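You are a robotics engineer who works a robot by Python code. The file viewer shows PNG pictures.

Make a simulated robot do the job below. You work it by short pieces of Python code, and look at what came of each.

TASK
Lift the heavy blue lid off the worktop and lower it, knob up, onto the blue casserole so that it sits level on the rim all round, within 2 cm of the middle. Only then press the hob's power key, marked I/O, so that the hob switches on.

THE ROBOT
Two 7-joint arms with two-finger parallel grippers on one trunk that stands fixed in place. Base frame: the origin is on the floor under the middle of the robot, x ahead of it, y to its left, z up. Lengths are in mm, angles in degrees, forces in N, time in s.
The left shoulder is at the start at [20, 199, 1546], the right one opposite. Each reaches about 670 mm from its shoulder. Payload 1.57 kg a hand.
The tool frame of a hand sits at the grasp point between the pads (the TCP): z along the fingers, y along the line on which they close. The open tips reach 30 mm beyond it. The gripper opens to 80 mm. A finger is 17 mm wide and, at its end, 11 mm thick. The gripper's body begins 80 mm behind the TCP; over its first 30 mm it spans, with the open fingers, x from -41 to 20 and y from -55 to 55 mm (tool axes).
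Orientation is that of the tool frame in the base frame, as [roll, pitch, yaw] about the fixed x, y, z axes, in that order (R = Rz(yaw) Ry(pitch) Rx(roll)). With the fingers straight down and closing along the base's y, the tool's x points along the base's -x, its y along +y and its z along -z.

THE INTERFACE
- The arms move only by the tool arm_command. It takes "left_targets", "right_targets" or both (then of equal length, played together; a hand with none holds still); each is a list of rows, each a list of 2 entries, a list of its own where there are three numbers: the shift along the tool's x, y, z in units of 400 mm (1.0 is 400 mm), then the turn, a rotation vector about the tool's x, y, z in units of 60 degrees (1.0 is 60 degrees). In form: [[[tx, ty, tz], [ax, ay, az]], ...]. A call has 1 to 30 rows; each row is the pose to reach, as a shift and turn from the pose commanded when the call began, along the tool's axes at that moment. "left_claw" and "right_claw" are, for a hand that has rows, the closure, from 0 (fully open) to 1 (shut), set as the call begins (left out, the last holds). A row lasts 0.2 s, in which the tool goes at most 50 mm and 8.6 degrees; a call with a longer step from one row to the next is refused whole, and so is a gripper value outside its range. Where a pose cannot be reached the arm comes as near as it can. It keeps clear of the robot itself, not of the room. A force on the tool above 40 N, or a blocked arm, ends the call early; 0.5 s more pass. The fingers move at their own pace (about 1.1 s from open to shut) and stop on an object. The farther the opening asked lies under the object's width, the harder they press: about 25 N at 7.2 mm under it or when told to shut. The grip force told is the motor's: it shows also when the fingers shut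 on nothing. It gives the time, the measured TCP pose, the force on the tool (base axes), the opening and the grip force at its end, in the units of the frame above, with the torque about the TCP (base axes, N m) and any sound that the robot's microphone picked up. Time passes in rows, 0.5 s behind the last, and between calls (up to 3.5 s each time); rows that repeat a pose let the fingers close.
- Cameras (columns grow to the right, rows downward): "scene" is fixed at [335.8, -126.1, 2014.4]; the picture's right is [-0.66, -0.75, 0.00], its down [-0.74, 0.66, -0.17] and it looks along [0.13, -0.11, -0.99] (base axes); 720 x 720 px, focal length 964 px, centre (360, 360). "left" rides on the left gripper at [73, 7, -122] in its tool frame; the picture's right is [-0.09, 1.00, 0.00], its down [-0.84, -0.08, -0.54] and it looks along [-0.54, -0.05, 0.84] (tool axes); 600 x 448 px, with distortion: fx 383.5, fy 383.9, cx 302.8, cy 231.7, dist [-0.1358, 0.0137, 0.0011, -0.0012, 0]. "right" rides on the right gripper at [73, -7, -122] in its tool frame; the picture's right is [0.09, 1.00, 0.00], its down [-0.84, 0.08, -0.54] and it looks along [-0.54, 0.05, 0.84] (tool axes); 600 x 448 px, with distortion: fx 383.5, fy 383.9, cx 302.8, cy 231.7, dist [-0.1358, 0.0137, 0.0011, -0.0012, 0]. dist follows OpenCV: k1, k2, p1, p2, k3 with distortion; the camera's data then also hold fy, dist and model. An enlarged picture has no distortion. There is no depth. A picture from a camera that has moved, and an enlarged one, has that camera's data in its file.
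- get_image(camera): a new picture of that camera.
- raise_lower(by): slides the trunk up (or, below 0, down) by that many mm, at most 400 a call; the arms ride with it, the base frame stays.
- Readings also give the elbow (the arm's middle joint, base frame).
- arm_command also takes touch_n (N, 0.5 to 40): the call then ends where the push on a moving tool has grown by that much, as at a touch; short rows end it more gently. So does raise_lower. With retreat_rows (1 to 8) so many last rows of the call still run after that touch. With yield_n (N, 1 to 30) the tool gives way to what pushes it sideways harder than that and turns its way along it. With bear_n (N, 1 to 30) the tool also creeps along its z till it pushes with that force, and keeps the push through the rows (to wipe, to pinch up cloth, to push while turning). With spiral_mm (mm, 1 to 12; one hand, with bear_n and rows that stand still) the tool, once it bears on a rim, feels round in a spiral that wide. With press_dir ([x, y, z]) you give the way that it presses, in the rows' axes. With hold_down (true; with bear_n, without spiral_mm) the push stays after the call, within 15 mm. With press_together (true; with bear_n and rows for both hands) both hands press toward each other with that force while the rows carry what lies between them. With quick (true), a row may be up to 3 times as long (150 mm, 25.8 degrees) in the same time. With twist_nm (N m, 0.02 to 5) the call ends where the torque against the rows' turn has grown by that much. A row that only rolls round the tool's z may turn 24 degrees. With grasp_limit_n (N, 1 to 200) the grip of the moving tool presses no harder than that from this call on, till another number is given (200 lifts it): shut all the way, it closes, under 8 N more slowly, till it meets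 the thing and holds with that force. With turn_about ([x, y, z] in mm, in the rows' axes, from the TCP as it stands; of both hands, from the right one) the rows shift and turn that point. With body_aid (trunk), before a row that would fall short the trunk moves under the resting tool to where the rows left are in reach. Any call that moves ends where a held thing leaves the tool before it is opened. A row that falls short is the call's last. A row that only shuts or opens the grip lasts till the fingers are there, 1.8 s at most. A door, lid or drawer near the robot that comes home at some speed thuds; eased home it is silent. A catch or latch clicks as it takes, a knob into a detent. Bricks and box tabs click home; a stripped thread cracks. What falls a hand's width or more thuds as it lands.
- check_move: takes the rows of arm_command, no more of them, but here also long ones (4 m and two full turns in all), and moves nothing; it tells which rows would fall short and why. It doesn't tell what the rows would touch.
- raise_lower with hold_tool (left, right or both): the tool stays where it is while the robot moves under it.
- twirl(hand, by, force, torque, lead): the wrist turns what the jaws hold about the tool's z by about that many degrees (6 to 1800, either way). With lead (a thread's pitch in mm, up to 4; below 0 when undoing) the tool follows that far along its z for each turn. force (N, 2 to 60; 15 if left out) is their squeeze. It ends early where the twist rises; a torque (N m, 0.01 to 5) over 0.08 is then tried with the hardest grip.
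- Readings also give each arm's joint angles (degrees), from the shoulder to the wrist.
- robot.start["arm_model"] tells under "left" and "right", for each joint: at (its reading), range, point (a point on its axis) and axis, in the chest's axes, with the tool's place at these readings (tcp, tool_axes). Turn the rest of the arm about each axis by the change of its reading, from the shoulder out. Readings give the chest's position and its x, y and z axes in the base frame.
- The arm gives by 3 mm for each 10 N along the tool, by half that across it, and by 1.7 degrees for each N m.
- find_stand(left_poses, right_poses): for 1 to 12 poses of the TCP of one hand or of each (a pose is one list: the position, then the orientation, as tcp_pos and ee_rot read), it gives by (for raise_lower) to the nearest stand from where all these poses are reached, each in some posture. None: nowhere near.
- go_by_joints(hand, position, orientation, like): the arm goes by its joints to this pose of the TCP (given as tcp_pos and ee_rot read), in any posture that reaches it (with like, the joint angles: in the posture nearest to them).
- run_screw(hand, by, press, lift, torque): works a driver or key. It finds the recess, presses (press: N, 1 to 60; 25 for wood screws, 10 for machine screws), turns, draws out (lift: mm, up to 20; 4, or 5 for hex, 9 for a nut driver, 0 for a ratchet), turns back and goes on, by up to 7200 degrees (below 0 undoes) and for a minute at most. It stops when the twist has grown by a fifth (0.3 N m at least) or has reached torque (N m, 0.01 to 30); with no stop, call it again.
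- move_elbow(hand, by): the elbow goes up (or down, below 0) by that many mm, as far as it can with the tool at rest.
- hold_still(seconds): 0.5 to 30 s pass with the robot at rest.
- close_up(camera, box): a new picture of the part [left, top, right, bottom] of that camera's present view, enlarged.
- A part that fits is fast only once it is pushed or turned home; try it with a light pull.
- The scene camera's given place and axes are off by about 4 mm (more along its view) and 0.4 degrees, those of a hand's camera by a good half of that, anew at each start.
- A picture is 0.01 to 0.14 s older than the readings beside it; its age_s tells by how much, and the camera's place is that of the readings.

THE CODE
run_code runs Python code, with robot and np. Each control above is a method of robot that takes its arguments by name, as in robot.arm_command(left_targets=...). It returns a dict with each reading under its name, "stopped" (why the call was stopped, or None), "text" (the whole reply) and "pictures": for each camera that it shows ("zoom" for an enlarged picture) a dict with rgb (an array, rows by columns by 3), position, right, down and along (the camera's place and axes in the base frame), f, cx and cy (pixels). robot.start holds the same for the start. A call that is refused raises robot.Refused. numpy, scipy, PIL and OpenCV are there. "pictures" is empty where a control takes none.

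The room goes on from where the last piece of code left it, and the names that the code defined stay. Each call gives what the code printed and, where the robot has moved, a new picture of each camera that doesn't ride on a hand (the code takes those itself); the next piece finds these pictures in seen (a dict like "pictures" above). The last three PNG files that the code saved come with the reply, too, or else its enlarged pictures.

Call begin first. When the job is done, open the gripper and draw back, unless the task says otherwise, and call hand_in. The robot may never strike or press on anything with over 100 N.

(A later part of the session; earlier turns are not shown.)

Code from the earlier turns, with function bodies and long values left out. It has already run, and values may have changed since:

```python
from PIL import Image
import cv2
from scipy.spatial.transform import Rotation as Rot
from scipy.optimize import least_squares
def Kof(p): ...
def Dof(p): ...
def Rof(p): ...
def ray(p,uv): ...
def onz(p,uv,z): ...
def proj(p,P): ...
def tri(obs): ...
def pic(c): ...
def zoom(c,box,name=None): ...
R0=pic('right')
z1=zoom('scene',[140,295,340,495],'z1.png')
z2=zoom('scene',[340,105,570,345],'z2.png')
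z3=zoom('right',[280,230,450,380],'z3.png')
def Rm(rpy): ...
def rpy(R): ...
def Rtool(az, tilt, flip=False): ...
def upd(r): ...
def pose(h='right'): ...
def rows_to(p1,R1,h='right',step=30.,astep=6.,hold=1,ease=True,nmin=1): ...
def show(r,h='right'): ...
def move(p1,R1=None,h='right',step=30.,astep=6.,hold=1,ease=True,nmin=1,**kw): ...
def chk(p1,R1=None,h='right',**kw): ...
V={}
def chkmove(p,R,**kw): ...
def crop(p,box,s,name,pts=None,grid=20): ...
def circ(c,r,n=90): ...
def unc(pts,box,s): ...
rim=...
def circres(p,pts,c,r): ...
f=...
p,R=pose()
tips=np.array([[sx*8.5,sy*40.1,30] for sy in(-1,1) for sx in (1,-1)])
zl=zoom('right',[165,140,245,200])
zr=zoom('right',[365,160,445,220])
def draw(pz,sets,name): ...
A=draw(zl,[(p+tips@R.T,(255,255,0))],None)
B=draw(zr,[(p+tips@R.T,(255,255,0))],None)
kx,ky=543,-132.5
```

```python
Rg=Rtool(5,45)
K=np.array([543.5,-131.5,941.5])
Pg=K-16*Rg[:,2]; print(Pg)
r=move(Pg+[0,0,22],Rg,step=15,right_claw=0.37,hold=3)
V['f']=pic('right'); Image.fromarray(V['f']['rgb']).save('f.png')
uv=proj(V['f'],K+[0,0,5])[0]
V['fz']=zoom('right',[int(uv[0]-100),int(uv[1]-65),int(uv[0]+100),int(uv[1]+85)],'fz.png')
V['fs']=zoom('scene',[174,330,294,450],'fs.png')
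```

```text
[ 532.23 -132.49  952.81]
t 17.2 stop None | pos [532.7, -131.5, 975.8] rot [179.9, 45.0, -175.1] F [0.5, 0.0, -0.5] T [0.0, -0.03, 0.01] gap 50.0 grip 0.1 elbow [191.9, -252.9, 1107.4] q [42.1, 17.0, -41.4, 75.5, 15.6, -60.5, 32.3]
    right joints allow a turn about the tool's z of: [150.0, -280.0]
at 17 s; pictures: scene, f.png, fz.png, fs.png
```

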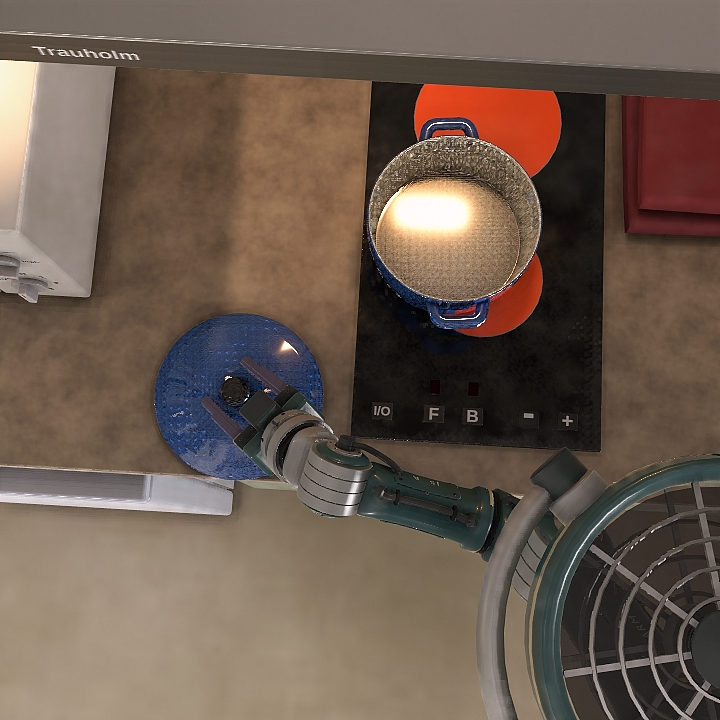

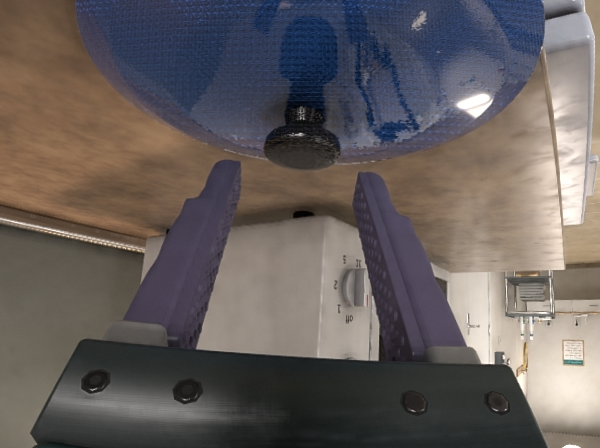

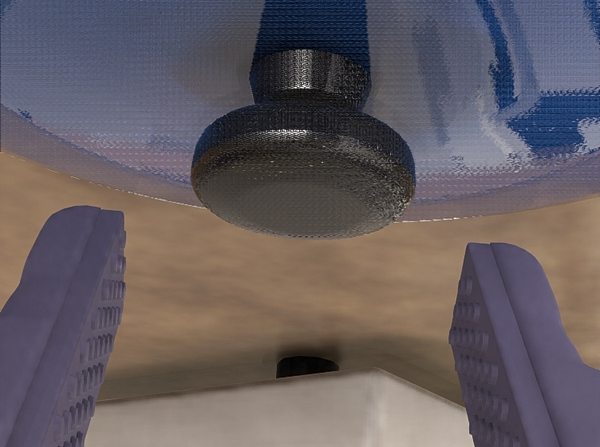

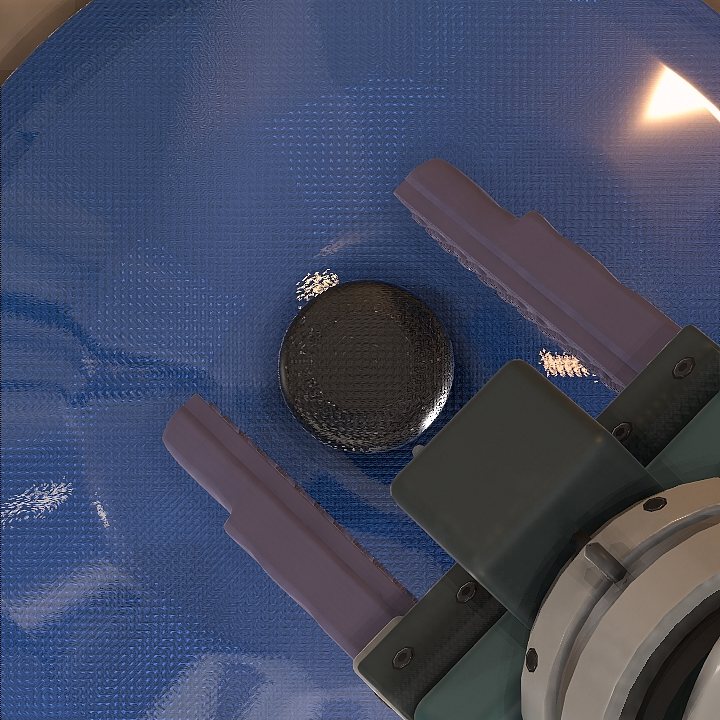

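```python
r=move([533,-130.9,962],Rg,step=8,hold=1)
r=move([533,-130.9,946],Rg,step=1.0,ease=False,hold=0,touch_n=2.0)
V['g']=pic('right'); Image.fromarray(V['g']['rgb']).save('g.png')
V['gz']=zoom('right',[200,110,400,260],'gz.png')
```

```text
t 18.2 stop None | pos [531.4, -130.9, 961.2] rot [179.9, 45.0, -175.1] F [1.0, -1.2, -0.9] T [-0.01, 0.0, 0.0] gap 50.0 grip 0.0 elbow [190.7, -251.7, 1103.4] q [41.1, 16.3, -41.7, 73.1, 14.5, -57.7, 32.5]
    right joints allow a turn about the tool's z of: [150.0, -280.0]
t 20.8 stop stopped in row 11 (right hand): the force on the tool changed by as much as was asked; the commanded pose now lies on the row's line, as far along as the tool got | pos [534.9, -131.0, 954.0] rot [179.9, 45.0, -175.1] F [0.5, -0.3, -0.1] T [-0.03, -0.01, 0.01] gap 50.0 grip 0.1 elbow [192.2, -248.6, 1105.1] q [41.1, 15.7, -41.8, 70.9, 14.2, -55.9, 32.3]
    right joints allow a turn about the tool's z of: [150.0, -280.0]
    stopped in row 11 (right hand): the force on the tool changed by as much as was asked; the commanded pose now lies on the row's line, as far along as the tool got
at 21 s; pictures: scene, g.png, gz.png
```

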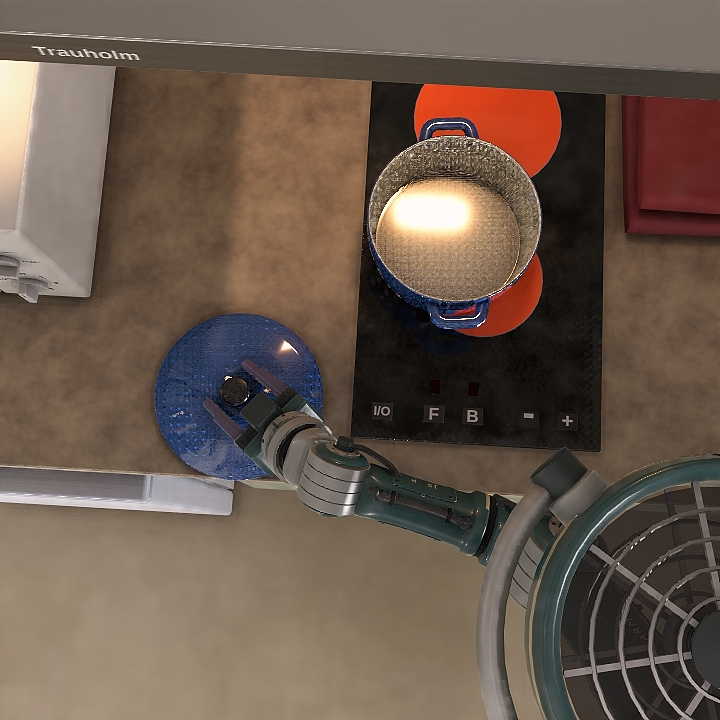

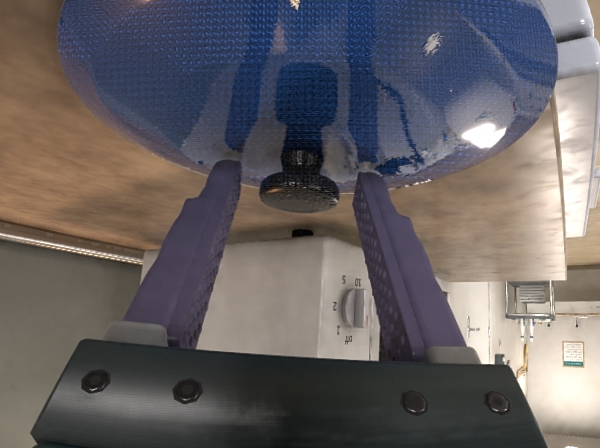

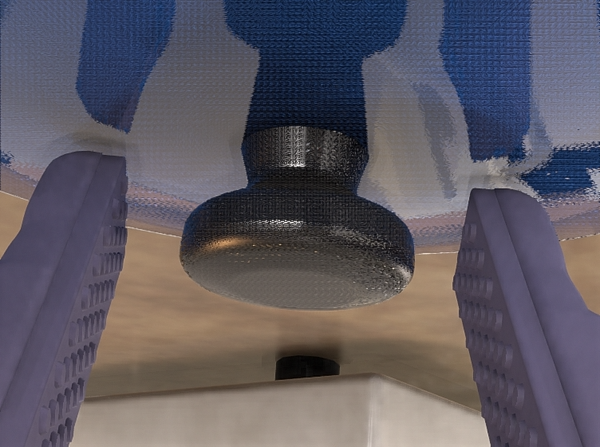

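```python
p,R=pose()
def knob_in_tool(pz,l,r_,D=32.6):
    o,d1=ray(pz,l);o,d2=ray(pz,r_); a=np.arccos(d1@d2); d=(d1+d2)/np.linalg.norm(d1+d2)
    X=o+d*D/2/np.sin(a/2); return X
X=knob_in_tool(V['gz'],(180,246),(414,262)); print(X,R.T@(X-p))
print(knob_in_tool(V['fz'],(191,172),(416,186)), knob_in_tool(V['ez'],(118,270),(374,288)))
```

```text
[ 545.09 -130.77  942.25] [ 1.11 -0.67 15.51]
[ 544.04 -131.14  942.75] [ 544.88 -132.43  941.63]
at 21 s; pictures: none, as the robot has not moved
```

```python
Z=[[0,0,0],[0,0,0]]
r=upd(robot.arm_command(right_targets=[Z]*8,right_claw=1.0)); show(r)
V['h']=zoom('right',[200,110,400,260],'h.png')
p,R=pose()
r=move(p+[0,0,18],None,step=3,hold=3)
V['i']=zoom('right',[200,110,400,260],'i.png')
V['j']=pic('right'); Image.fromarray(V['j']['rgb']).save('j.png')
```

```text
t 22.9 stop None | pos [533.2, -129.9, 956.5] rot [179.9, 45.0, -175.0] F [-0.1, -0.1, 3.2] T [0.04, 0.0, 0.02] gap 32.1 grip 24.9 elbow [192.2, -248.6, 1105.1] q [40.9, 15.7, -41.8, 71.4, 14.0, -56.1, 32.5]
    right joints allow a turn about the tool's z of: [150.0, -280.0]
t 26.3 stop None | pos [534.2, -131.6, 972.5] rot [179.9, 44.6, -175.2] F [0.2, 0.1, -5.7] T [0.0, 0.08, 0.01] gap 32.1 grip 25.2 elbow [189.9, -247.1, 1109.6] q [42.1, 16.4, -41.1, 74.4, 15.3, -60.0, 31.9]
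    right joints allow a turn about the tool's z of: [150.0, -280.0]
at 26 s; pictures: scene, h.png, i.png, j.png
```

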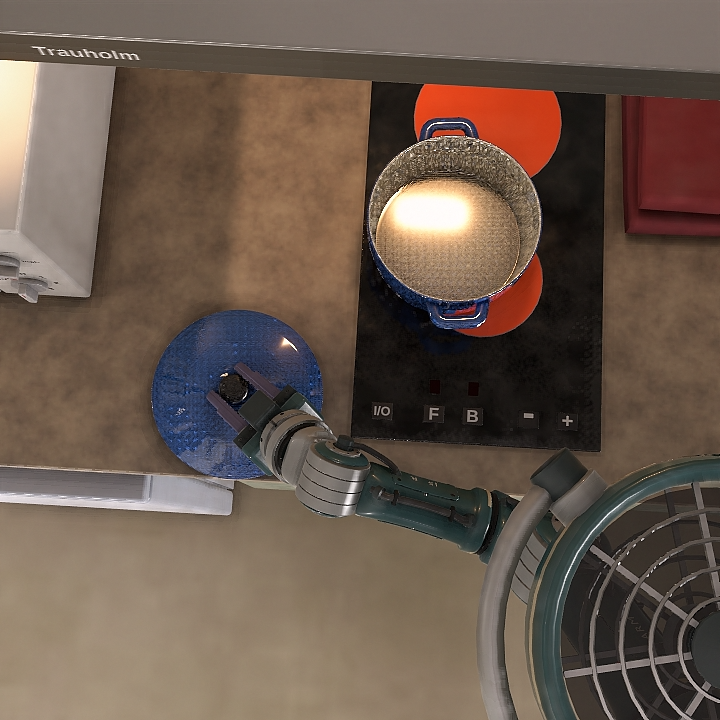

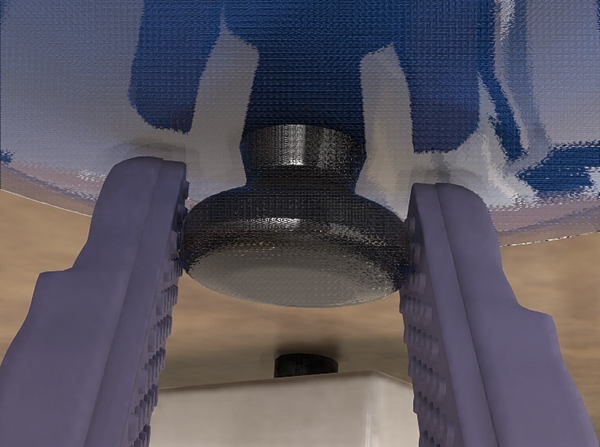

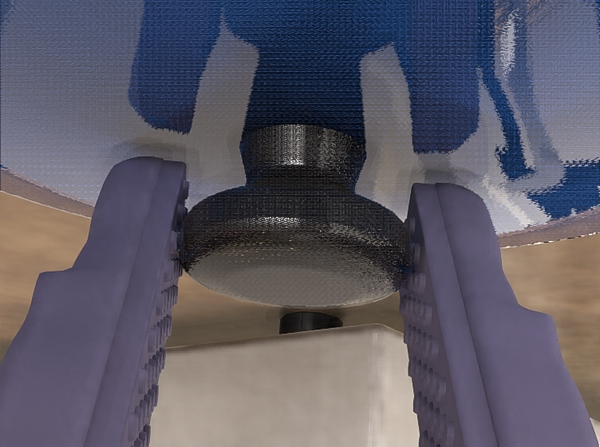

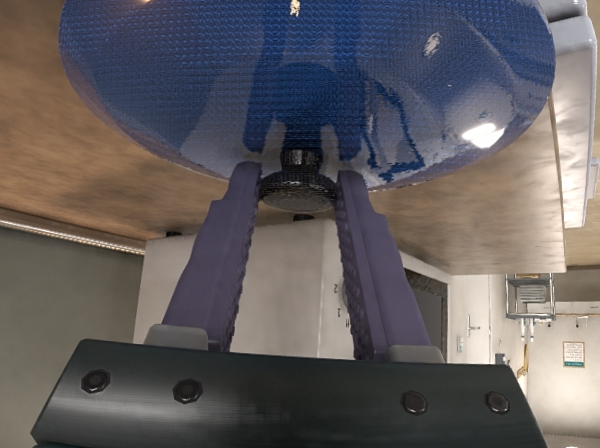

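```python
kt=np.array([1.5,-0.3,15.8])   # knob head in tool frame
r=chkmove([530,-135,1095],Rg,step=15)
Rp=Rtool(-24,45)
C=np.array([523,-441.5,0])
Pp=C-Rp@kt; Pp[2]=1095; print(Pp)
r=chkmove(Pp,Rp,step=20,hold=2)
V['k']=pic('right'); Image.fromarray(V['k']['rgb']).save('k.png')
V['ks']=zoom('scene',[340,85,580,345],'ks.png')
```

```text
t 29.4 stop None | pos [528.1, -134.4, 1094.9] rot [179.9, 45.2, -175.2] F [-0.4, 0.2, -5.8] T [-0.01, 0.09, -0.02] gap 32.1 grip 25.1 elbow [215.8, -262.0, 1144.6] q [52.7, 18.7, -36.0, 89.0, 22.6, -82.4, 29.9]
    right joints allow a turn about the tool's z of: [160.0, -240.0]
[ 513.88 -437.11 1095.  ]
t 34.7 stop None | pos [516.6, -436.0, 1094.1] rot [-179.8, 45.1, 156.7] F [1.3, -0.8, -5.9] T [0.01, 0.05, -0.02] gap 32.1 grip 25.5 elbow [174.3, -358.8, 1168.3] q [49.5, 43.8, -18.4, 71.9, 29.4, -72.2, 22.7]
    right joints allow a turn about the tool's z of: [230.0, -210.0]
at 35 s; pictures: scene, k.png, ks.png
```

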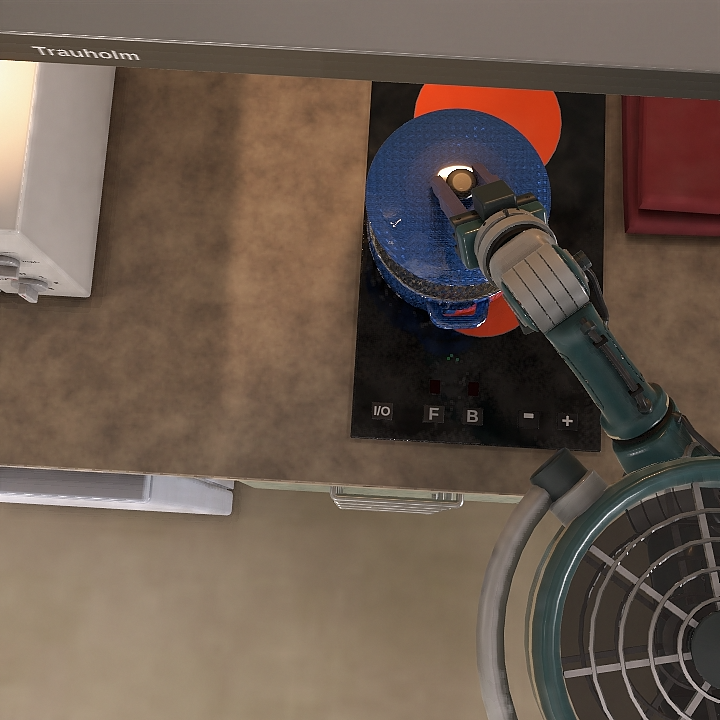

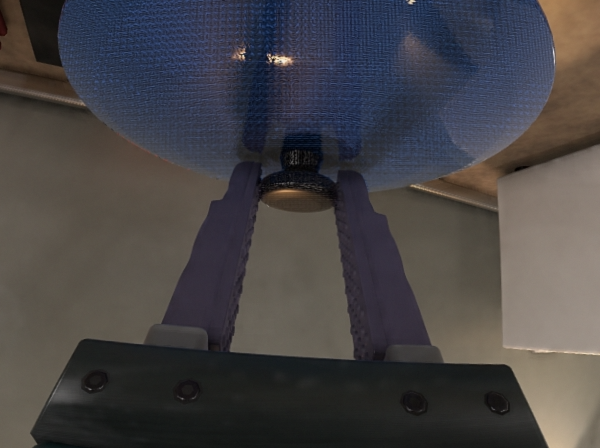

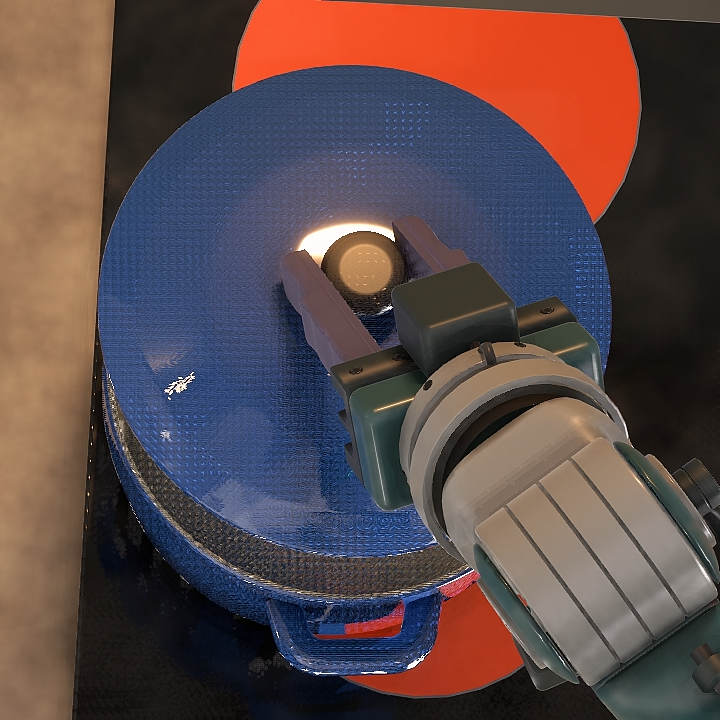

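```python
r=move([Pp[0],Pp[1],1060],Rp,step=8,hold=2,touch_n=4)
V['ls']=zoom('scene',[340,105,570,345],'ls.png')
V['l']=pic('right'); Image.fromarray(V['l']['rgb']).save('l.png')
```

```text
t 36.9 stop None | pos [514.4, -438.3, 1061.8] rot [179.5, 45.1, 155.6] F [-0.1, -0.6, -5.6] T [0.03, 0.07, 0.01] gap 32.1 grip 24.8 elbow [161.3, -357.5, 1158.8] q [44.3, 43.3, -17.8, 71.2, 28.4, -67.0, 24.3]
    right joints allow a turn about the tool's z of: [230.0, -220.0]
at 37 s; pictures: scene, ls.png, l.png
```

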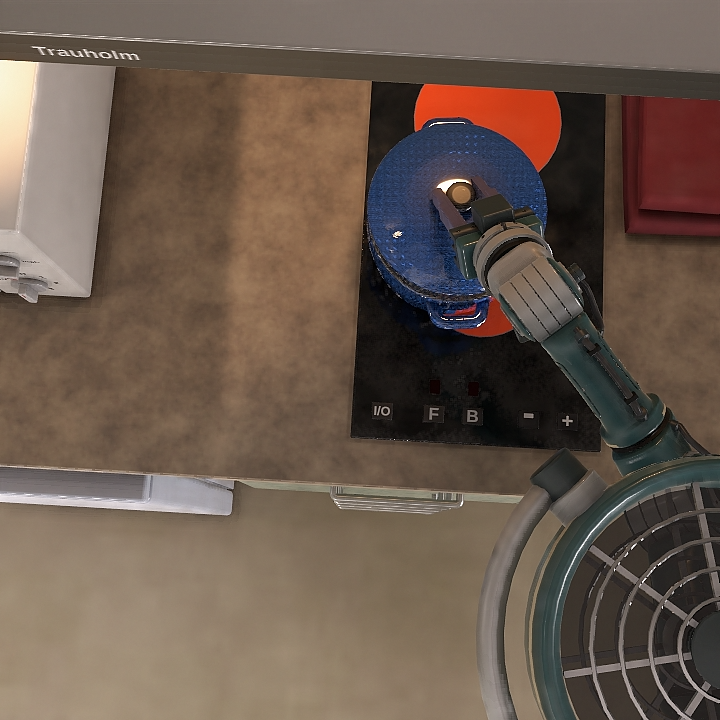

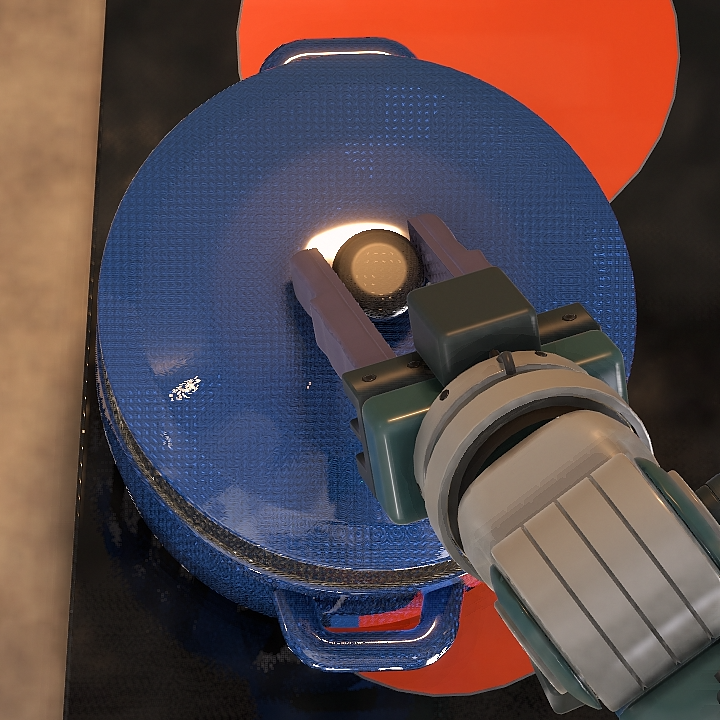

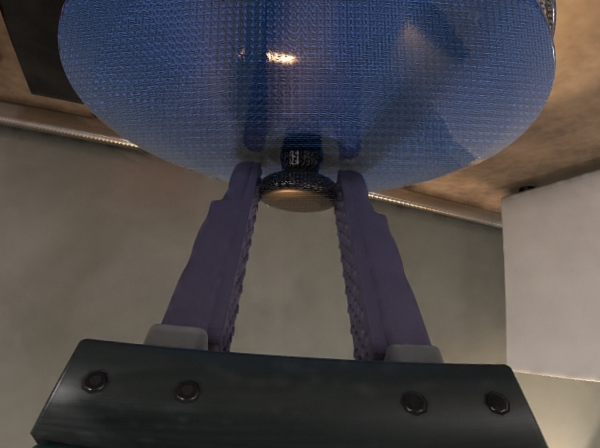

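```python
potpts=[(98,345),(621,345),(360,91),(140,205),(560,185),(600,250),(595,455),(540,530),(370,596),(250,578),(160,510),(110,420),(250,115),(480,120)]
lidpts=[(99,310),(636,315),(365,54),(180,125),(130,190),(560,133),(610,200),(480,78),(260,73),(120,410),(180,497),(260,549),(380,569)]
draw(z2,[(circ([516,-427,991],97.5),(255,255,0))],'a.png')
g=least_squares(lambda x:circres(z2,potpts,[x[0],x[1],991],x[2]),[516,-427,97],diff_step=1e-4);print('pot',g.x,g.fun)
for zl_ in (1012,1015):
    h=least_squares(lambda x:circres(V['ls'],lidpts,[x[0],x[1],zl_],x[2]),[516,-427,97],diff_step=1e-4);print('lid',zl_,h.x,h.fun)
draw(V['ls'],[(circ([*g.x[:2],991],g.x[2]),(255,0,0)),(circ([*h.x[:2],1015],h.x[2]),(255,255,0))],'b.png')
l0=least_squares(lambda x:circres(z1,[(52,368),(659,368),(356,66),(356,667)],[x[0],x[1],908],x[2]),[540,-120,97],diff_step=1e-4);print(l0.x)
```

```text
pot [ 516.32 -426.56   96.76] [-2.01 -0.55  1.73 -1.84  0.65 -0.48 -2.04 -0.63 -1.52  4.39  1.94 -0.84 -1.28  2.77]
lid 1012 [ 519.52 -431.31   97.45] [-0.6  -1.75 -0.18 -0.74 -1.45  0.65  0.96  0.92  0.68  0.14  1.81  1.46 -1.8 ]
lid 1015 [ 518.97 -430.4    97.16] [-0.6  -1.75 -0.18 -0.74 -1.45  0.65  0.96  0.92  0.68  0.14  1.81  1.46 -1.8 ]
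[ 540.18 -120.21   97.46]
at 37 s; pictures: a.png, b.png
```

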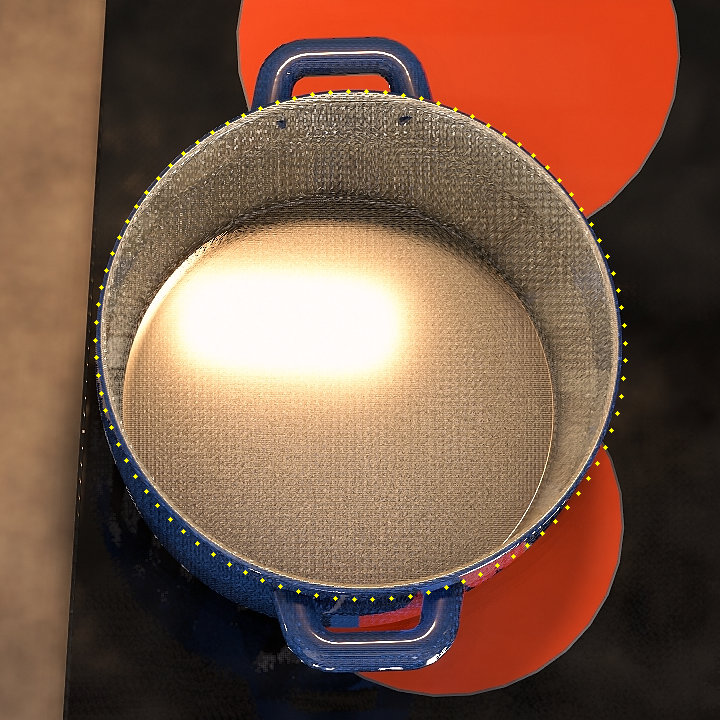

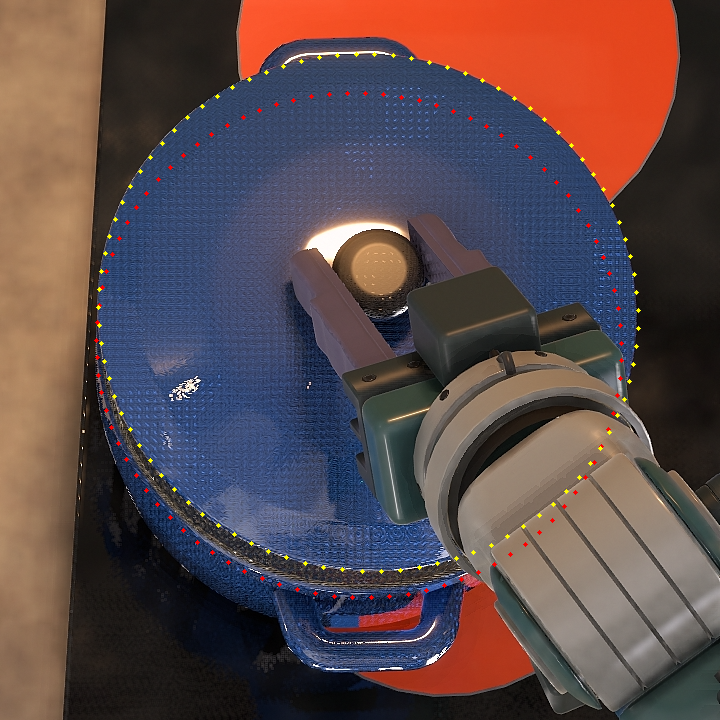

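```python
p,R=pose()
def rel(d,n,hold=0,**kw):
    p,R=pose(); t=R.T@np.array(d,float)
    rows=[[(t*(i+1)/n/400).tolist(),[0,0,0]] for i in range(n)]; rows+= [rows[-1]]*hold
    r=upd(robot.arm_command(right_targets=rows,**kw)); show(r); return r
r=rel([-2,2.8,-8],5,hold=2,touch_n=3)
r=rel([0,0,-22],22,touch_n=3)
r=upd(robot.hold_still(seconds=1)); show(r)
V['ms']=zoom('scene',[340,105,570,345],'ms.png')
V['m']=pic('right'); Image.fromarray(V['m']['rgb']).save('m.png')
```

```text
t 38.5 stop None | pos [510.7, -436.7, 1051.5] rot [179.5, 45.1, 155.6] F [0.1, 1.0, -6.0] T [0.02, 0.05, -0.01] gap 32.1 grip 24.9 elbow [160.1, -357.8, 1154.4] q [42.4, 43.3, -17.6, 72.3, 27.9, -66.2, 25.3]
    right joints allow a turn about the tool's z of: [240.0, -220.0]
t 41.5 stop stopped in row 12 (right hand): the force on the tool changed by as much as was asked; the commanded pose now lies on the row's line, as far along as the tool got | pos [511.5, -435.4, 1045.1] rot [179.8, 45.1, 155.9] F [0.4, 0.9, -4.9] T [-0.08, 0.08, 0.0] gap 32.1 grip 25.1 elbow [157.8, -356.1, 1147.8] q [41.5, 42.9, -17.7, 71.7, 27.3, -64.8, 25.6]
    right joints allow a turn about the tool's z of: [240.0, -220.0]
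    stopped in row 12 (right hand): the force on the tool changed by as much as was asked; the commanded pose now lies on the row's line, as far along as the tool got
t 42.5 stop None | pos [511.5, -435.4, 1045.2] rot [179.7, 45.1, 155.6] F [-0.2, 0.9, -5.2] T [-0.07, 0.07, 0.03] gap 32.1 grip 25.3 elbow [158.5, -355.0, 1148.6] q [41.5, 42.9, -17.7, 71.7, 27.3, -64.9, 25.6]
at 42 s; pictures: scene, ms.png, m.png
```

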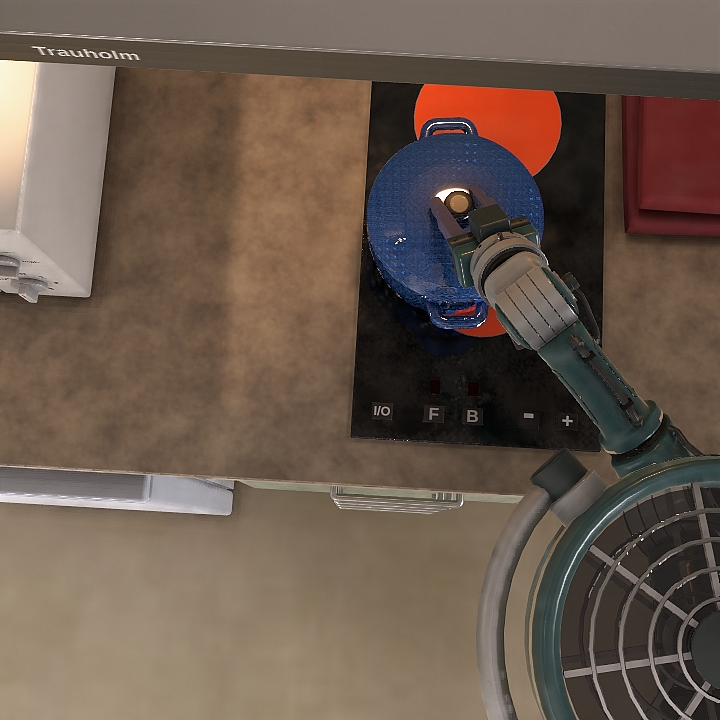

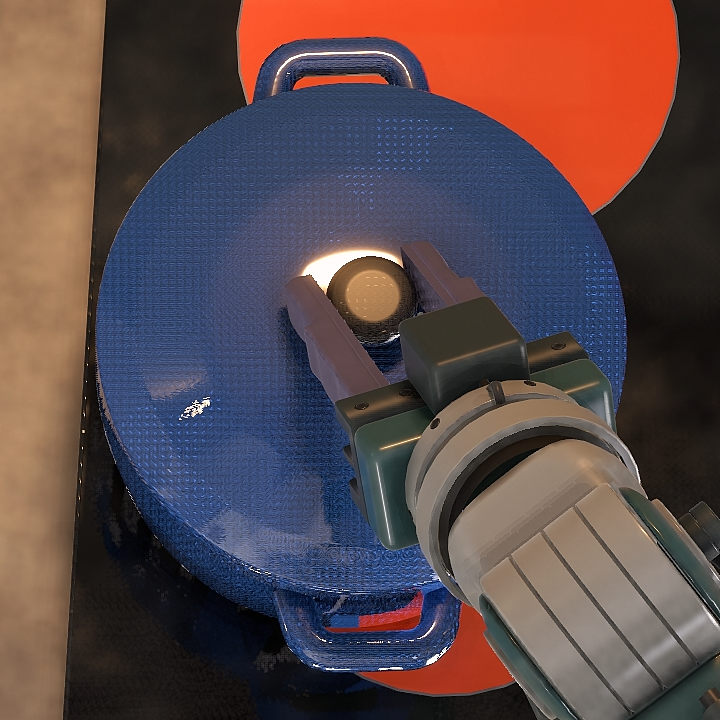

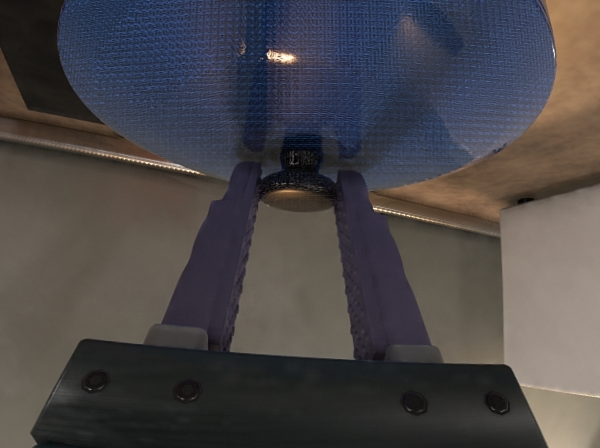

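```python
r=rel([0,0,10],5,hold=1)
RL=Rtool(-74,55)
pl=[440,40,1000]
t=robot.check_move(left_targets=rows_to(pl,RL,'left'))['text']; print(t)
if 'every row is in reach' in t:
    r=move(pl,RL,'left'); show(r); print(r['chest position'])
    V['n']=pic('left'); Image.fromarray(V['n']['rgb']).save('n.png')
    uv=proj(V['n'],[522,-441,995])[0]; print(uv)
    V['nz']=zoom('left',[int(uv[0]-80),int(uv[1]-60),int(uv[0]+80),int(uv[1]+60)],'nz.png')
```

```text
t 43.7 stop None | pos [511.0, -435.4, 1051.4] rot [179.5, 45.0, 155.6] F [0.7, 0.0, -5.6] T [0.05, 0.07, 0.0] gap 32.1 grip 25.5 elbow [157.6, -356.4, 1150.9] q [42.6, 43.2, -17.6, 72.1, 27.8, -66.3, 25.2]
    right joints allow a turn about the tool's z of: [240.0, -220.0]
every row is in reach
t 49.0 stop None | pos [440.1, 40.6, 999.6] rot [-180.0, 55.0, 106.2] F [-0.6, -0.8, 0.0] T [0.01, 0.0, 0.0] gap 80.1 grip 0.2 elbow [193.0, 297.4, 1130.6] q [47.0, 29.6, -50.4, 73.5, 94.9, -54.9, -57.6]
    left joints allow a turn about the tool's z of: [110.0, -230.0]
t 49.0 stop None | pos [511.1, -435.3, 1051.3] rot [179.4, 45.0, 155.6] F [0.1, 0.3, -6.7] T [0.07, 0.06, -0.04] gap 32.1 grip 24.7 elbow [157.6, -356.4, 1150.9] q [42.6, 43.2, -17.6, 72.1, 27.8, -66.3, 25.2]
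    left joints allow a turn about the tool's z of: [110.0, -230.0]
[-1.7, -0.1, 1267.8]
[285.52 239.2 ]
at 49 s; pictures: scene, n.png, nz.png
```

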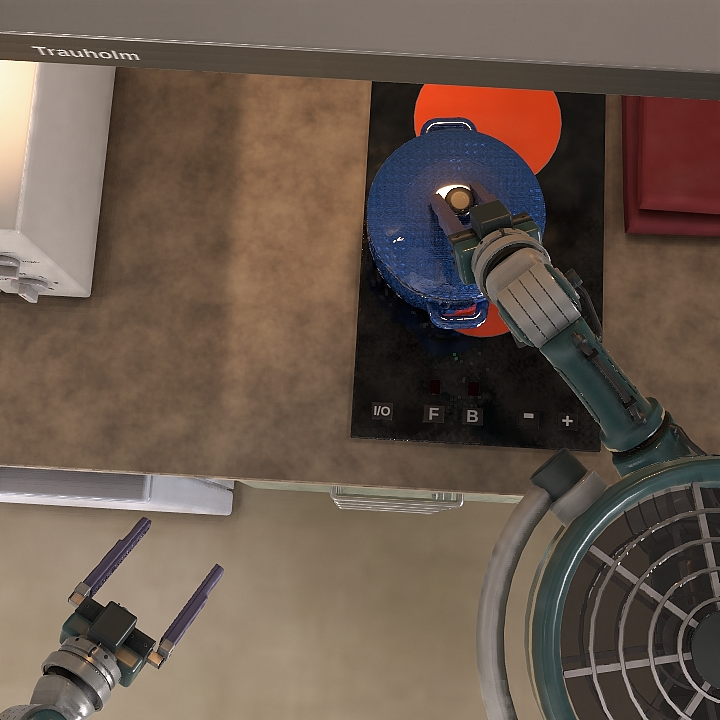

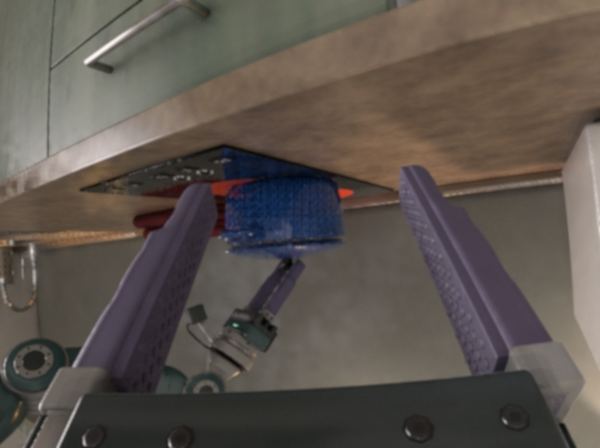

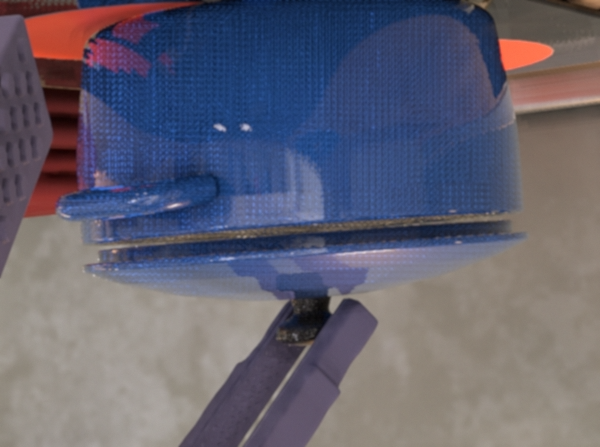

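```python
AM=robot.start['arm_model']
def fk(q,h='right',chest=None):
    m=AM[h]; T=np.eye(4)
    for a0,a,pt,ax in zip(m['at'],q,m['point'],m['axis']):
        Rj=Rot.from_rotvec(np.array(ax)/np.linalg.norm(ax)*np.radians(a-a0)).as_matrix()
        M=np.eye(4);M[:3,:3]=Rj;M[:3,3]=np.array(pt)-Rj@np.array(pt);T=T@M
    return (T@np.array([*m['tcp'],1]))[:3]+np.array([0,0,1267.8])
for q in ([40.9,15.7,-41.8,71.4,14.0,-56.1,32.5],[44.3,43.3,-17.8,71.2,28.4,-67.0,24.3],[42.4,43.3,-17.6,72.3,27.9,-66.2,25.3],[41.5,42.9,-17.7,71.7,27.3,-64.9,25.6],[42.6,43.2,-17.6,72.1,27.8,-66.3,25.2]): print(fk(q))
r=rel([-0.3,1.0,-3],3,hold=1)
r=rel([0,0,-14],20,touch_n=6)
r=upd(robot.hold_still(seconds=1)); show(r); print(fk(r['right_joint angles']))
V['oz']=zoom('left',[215,190,355,295],'oz.png')
V['os']=zoom('scene',[340,105,570,345],'os.png')
```

```text
[ 533.44 -130.33  955.85]
[ 514.13 -438.06 1061.69]
[ 511.6  -435.67 1053.52]
[ 511.35 -435.56 1045.1 ]
[ 511.89 -435.95 1053.88]
t 49.9 stop None | pos [511.2, -434.8, 1051.2] rot [179.5, 45.1, 155.5] F [-0.3, 0.4, -5.7] T [0.04, 0.04, -0.05] gap 32.1 grip 24.9 elbow [157.8, -356.6, 1153.2] q [42.1, 43.2, -17.5, 72.4, 27.7, -66.1, 25.5]
    right joints allow a turn about the tool's z of: [240.0, -220.0]
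t 53.6 stop stopped in row 16 (right hand): the force on the tool changed by as much as was asked; the commanded pose now lies on the row's line, as far along as the tool got | pos [511.6, -435.2, 1043.8] rot [179.8, 45.2, 155.8] F [1.0, -0.5, -2.4] T [-0.11, 0.03, 0.07] gap 32.1 grip 25.2 elbow [160.0, -353.8, 1147.2] q [41.1, 42.9, -17.6, 72.2, 27.1, -64.9, 25.8]
    right joints allow a turn about the tool's z of: [240.0, -220.0]
    stopped in row 16 (right hand): the force on the tool changed by as much as was asked; the commanded pose now lies on the row's line, as far along as the tool got
t 54.6 stop None | pos [511.6, -435.2, 1043.8] rot [179.8, 45.1, 155.8] F [-0.2, -0.3, -2.4] T [-0.07, 0.04, 0.08] gap 32.1 grip 24.9 elbow [160.0, -353.8, 1147.2] q [41.2, 42.9, -17.6, 72.1, 27.1, -65.0, 25.8]
[ 510.77 -434.97 1044.71]
at 55 s; pictures: scene, oz.png, os.png
```

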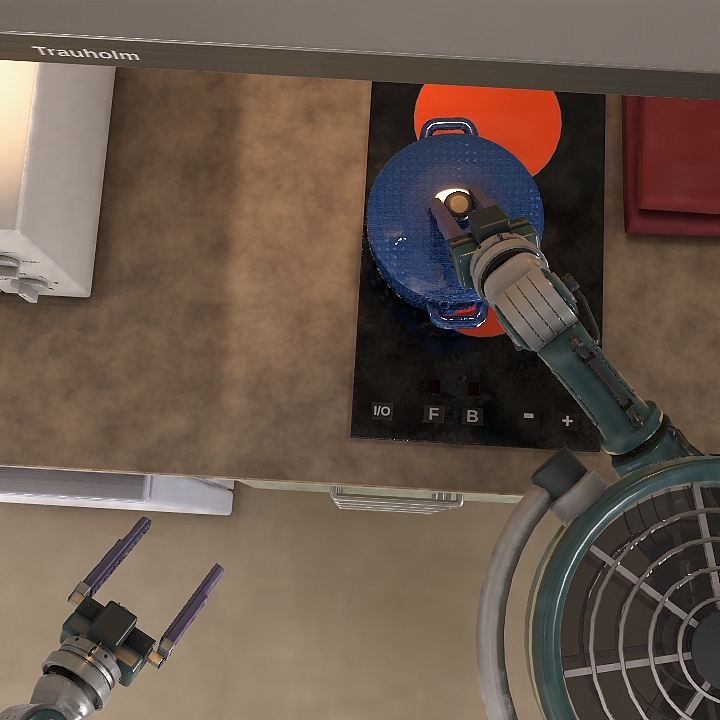

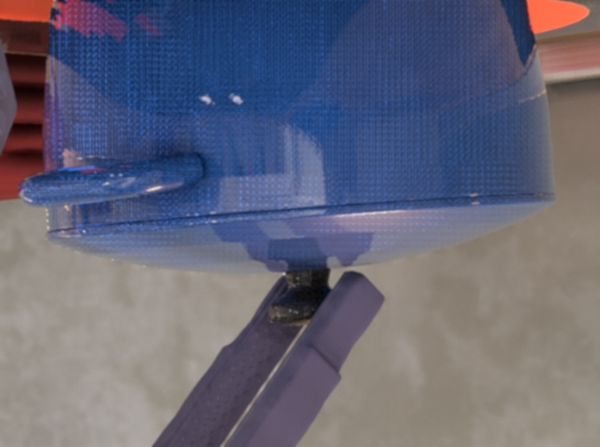

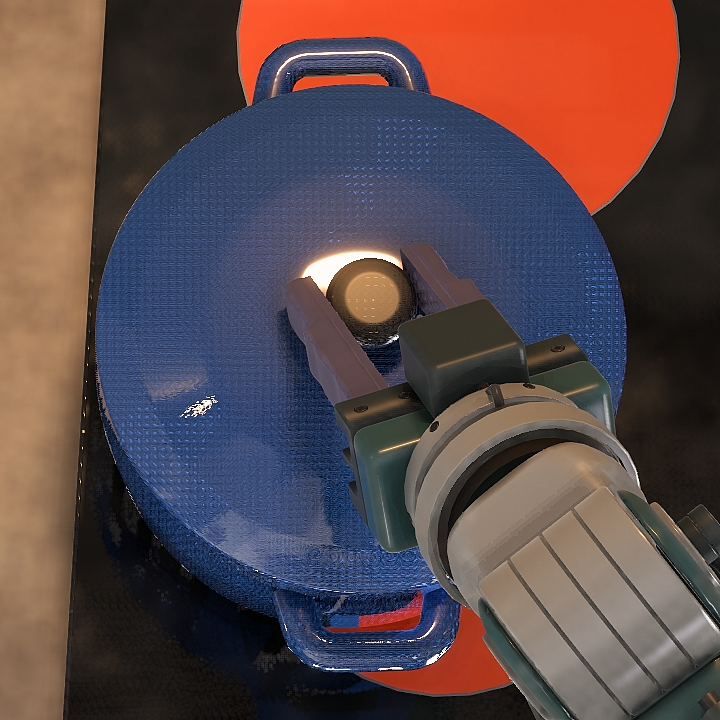

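```python
r=rel([0,0,-0.8],1,hold=2)
r=upd(robot.arm_command(right_targets=[Z]*6,right_claw=0.25)); show(r)
r=rel([-8,4,35],6,hold=0)
r=chkmove([420,-380,1110],Rtool(-27,35),step=20)
V['pz']=zoom('left',[215,190,355,295],'pz.png')
V['ps']=zoom('scene',[340,105,570,345],'ps.png')
V['p']=pic('right'); Image.fromarray(V['p']['rgb']).save('p.png')
```

```text
t 55.2 stop None | pos [511.6, -435.2, 1043.8] rot [179.8, 45.1, 155.8] F [0.5, -0.1, -3.8] T [-0.07, 0.04, 0.01] gap 32.1 grip 25.3 elbow [160.0, -353.8, 1147.2] q [41.2, 42.9, -17.6, 72.1, 27.1, -65.0, 25.7]
    right joints allow a turn about the tool's z of: [240.0, -220.0]
t 57.8 stop None | pos [509.4, -433.9, 1042.3] rot [179.8, 45.1, 155.9] F [-0.3, 0.4, -0.1] T [-0.03, 0.0, -0.01] gap 60.1 grip 0.2 elbow [159.2, -357.4, 1147.3] q [41.0, 42.8, -17.6, 72.1, 27.1, -64.8, 25.8]
    right joints allow a turn about the tool's z of: [240.0, -220.0]
t 59.4 stop None | pos [502.1, -430.0, 1078.1] rot [179.8, 45.1, 155.8] F [-0.2, -0.6, 0.2] T [-0.01, -0.02, -0.02] gap 60.1 grip 0.0 elbow [155.4, -361.6, 1156.3] q [42.4, 45.1, -16.4, 78.8, 28.6, -72.3, 26.7]
    right joints allow a turn about the tool's z of: [230.0, -220.0]
t 61.5 stop None | pos [421.2, -380.0, 1108.7] rot [179.9, 35.0, 153.1] F [-0.5, -0.7, -0.2] T [-0.01, -0.02, -0.04] gap 60.1 grip 0.0 elbow [135.4, -378.2, 1156.4] q [37.5, 50.3, -11.4, 105.7, 36.3, -101.5, 39.6]
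    right joints allow a turn about the tool's z of: [220.0, -230.0]
at 62 s; pictures: scene, pz.png, ps.png, p.png
```

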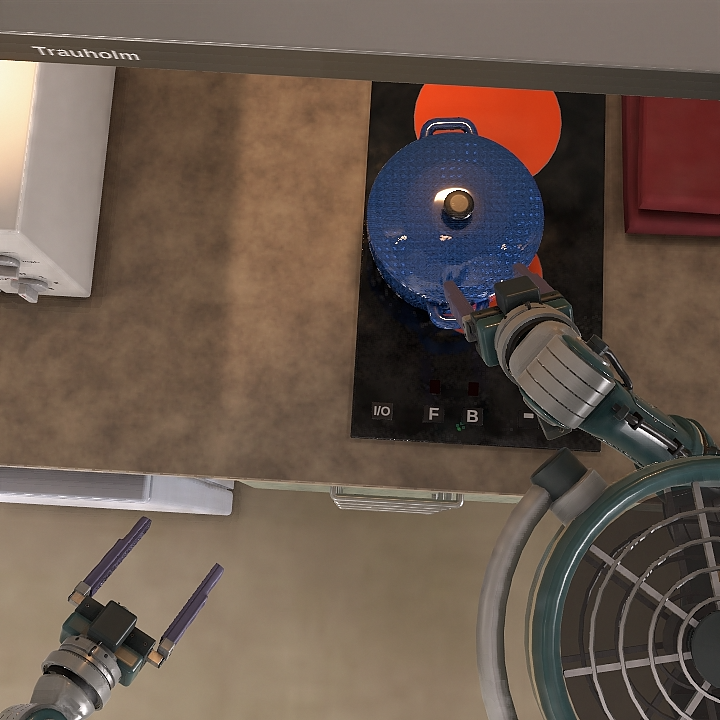

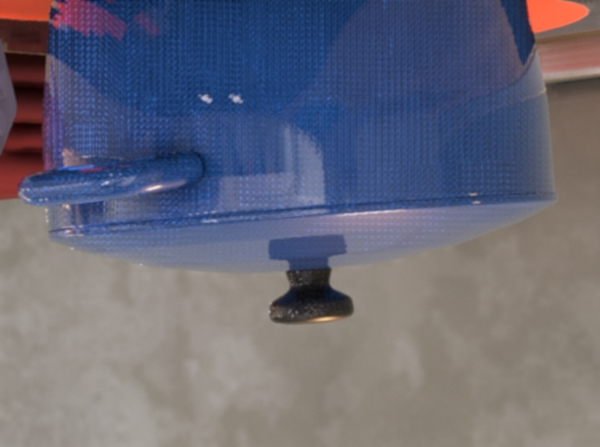

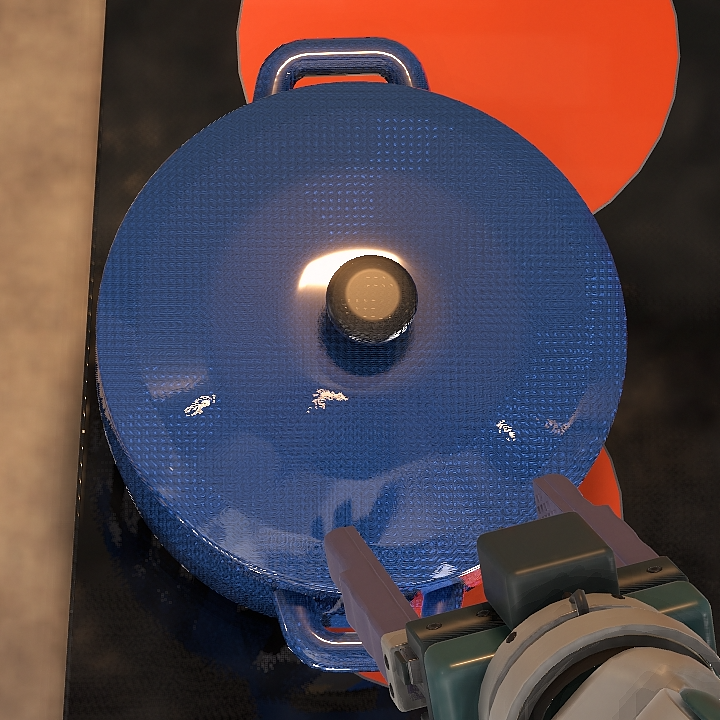

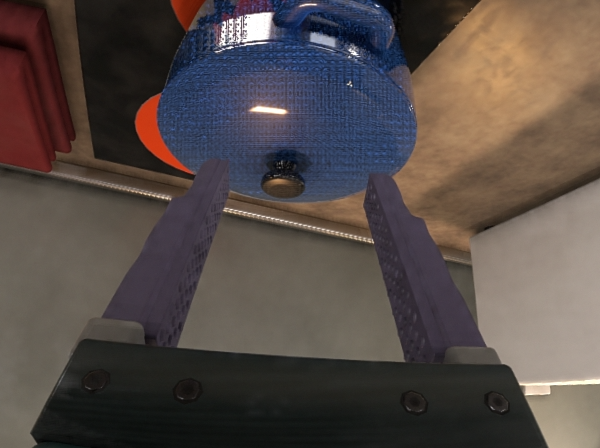

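```python
Rk=Rtool(-10,10)
r=chkmove([400,-280,1070],Rtool(-15,20),step=20)
r=chkmove([415,-250,1000],Rk,step=20)
V['q']=pic('right'); Image.fromarray(V['q']['rgb']).save('q.png')
uv=proj(V['q'],[422,-252,905])[0]; print(uv)
V['qz']=zoom('right',[int(uv[0]-80),max(0,int(uv[1]-60)),int(uv[0]+80),max(0,int(uv[1]-60))+120],'qz.png')
```

```text
t 63.7 stop None | pos [400.5, -279.6, 1069.8] rot [179.9, 19.9, 164.5] F [-0.8, 0.8, -0.5] T [-0.03, 0.01, 0.0] gap 60.1 grip 0.0 elbow [160.0, -373.5, 1180.7] q [49.7, 49.4, -35.0, 106.4, 53.2, -104.3, 49.4]
    right joints allow a turn about the tool's z of: [130.0, -230.0]
t 65.8 stop None | pos [414.1, -250.3, 1001.4] rot [-179.8, 10.2, 170.2] F [0.5, 0.2, -0.3] T [-0.01, 0.01, -0.02] gap 60.1 grip 0.0 elbow [184.0, -337.7, 1155.2] q [49.9, 39.2, -41.7, 88.5, 51.1, -99.0, 39.7]
    right joints allow a turn about the tool's z of: [150.0, -220.0]
[304.03 118.32]
at 66 s; pictures: scene, q.png, qz.png
```

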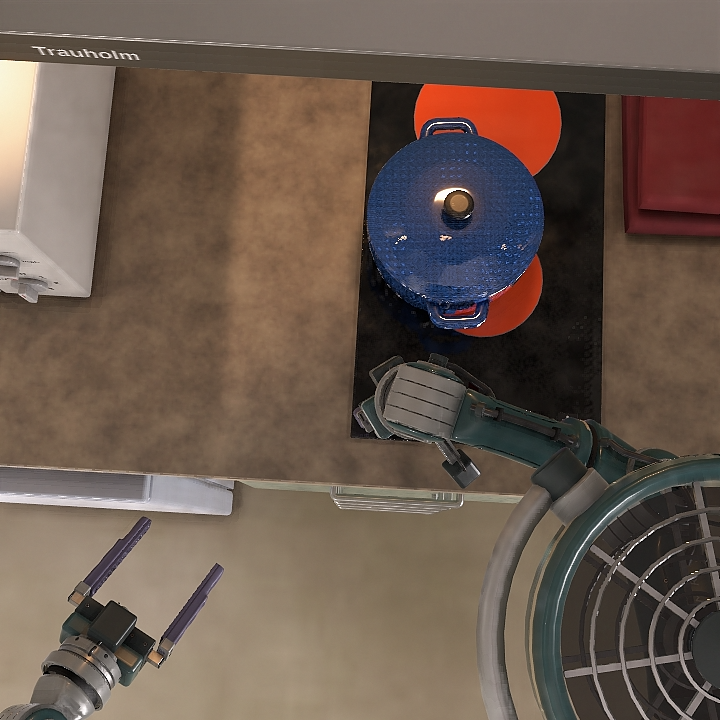

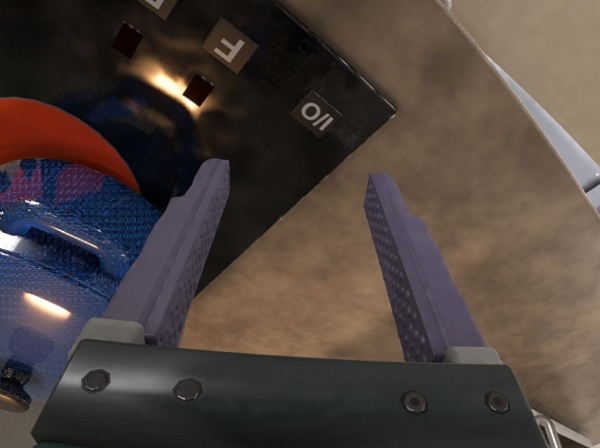

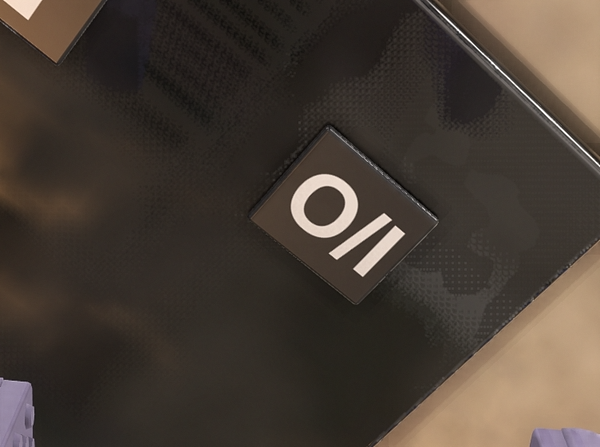

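```python
X,res=tri([(V['qz'],(345,216)),(R0,(297,231)),(V['c'],(359,6))]); print(X,res)
for z in (903,906,909):
    c=np.array([onz(V['qz'],uv,z) for uv in [(330,128),(438,220),(358,304),(250,215)]]); print(z,c.mean(0),np.linalg.norm(c-np.roll(c,1,0),axis=1))
KEY=onz(V['qz'],(345,216),X[2])+[0.5,1.5,0]; print(KEY)
Rk=Rtool(-10,3)
Pk=KEY+[0,0,18]-30*Rk[:,2]
r=chkmove(Pk,Rk,step=10,right_claw=1.0,hold=3)
V['r']=pic('right'); Image.fromarray(V['r']['rgb']).save('r.png')
V['rz']=zoom('right',[220,90,380,210],'rz.png')
uv=proj(pic('left'),KEY+[0,0,10])[0]; print(uv)
V['rl']=zoom('left',[int(uv[0]-60),int(uv[1]-45),int(uv[0]+60),int(uv[1]+45)],'rl.png')
```

```text
[ 413.73 -244.4   916.41] [0.6, 0.1, 0.5]
903 [ 421.35 -244.74  903.  ] [18.97 22.96 19.49 23.72]
906 [ 419.9  -244.69  906.  ] [18.69 22.63 19.21 23.37]
909 [ 418.44 -244.63  909.  ] [18.41 22.29 18.92 23.02]
[ 414.92 -242.86  916.41]
t 67.7 stop None | pos [413.8, -243.3, 964.0] rot [179.8, 2.7, 170.1] F [-0.2, 0.0, 0.6] T [0.01, 0.0, 0.01] gap 0.0 grip 19.8 elbow [195.6, -314.7, 1149.5] q [51.0, 33.4, -43.9, 74.7, 51.8, -97.4, 34.5]
    right joints allow a turn about the tool's z of: [190.0, -210.0]
[217.13 176.3 ]
at 68 s; pictures: scene, r.png, rz.png, rl.png
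```

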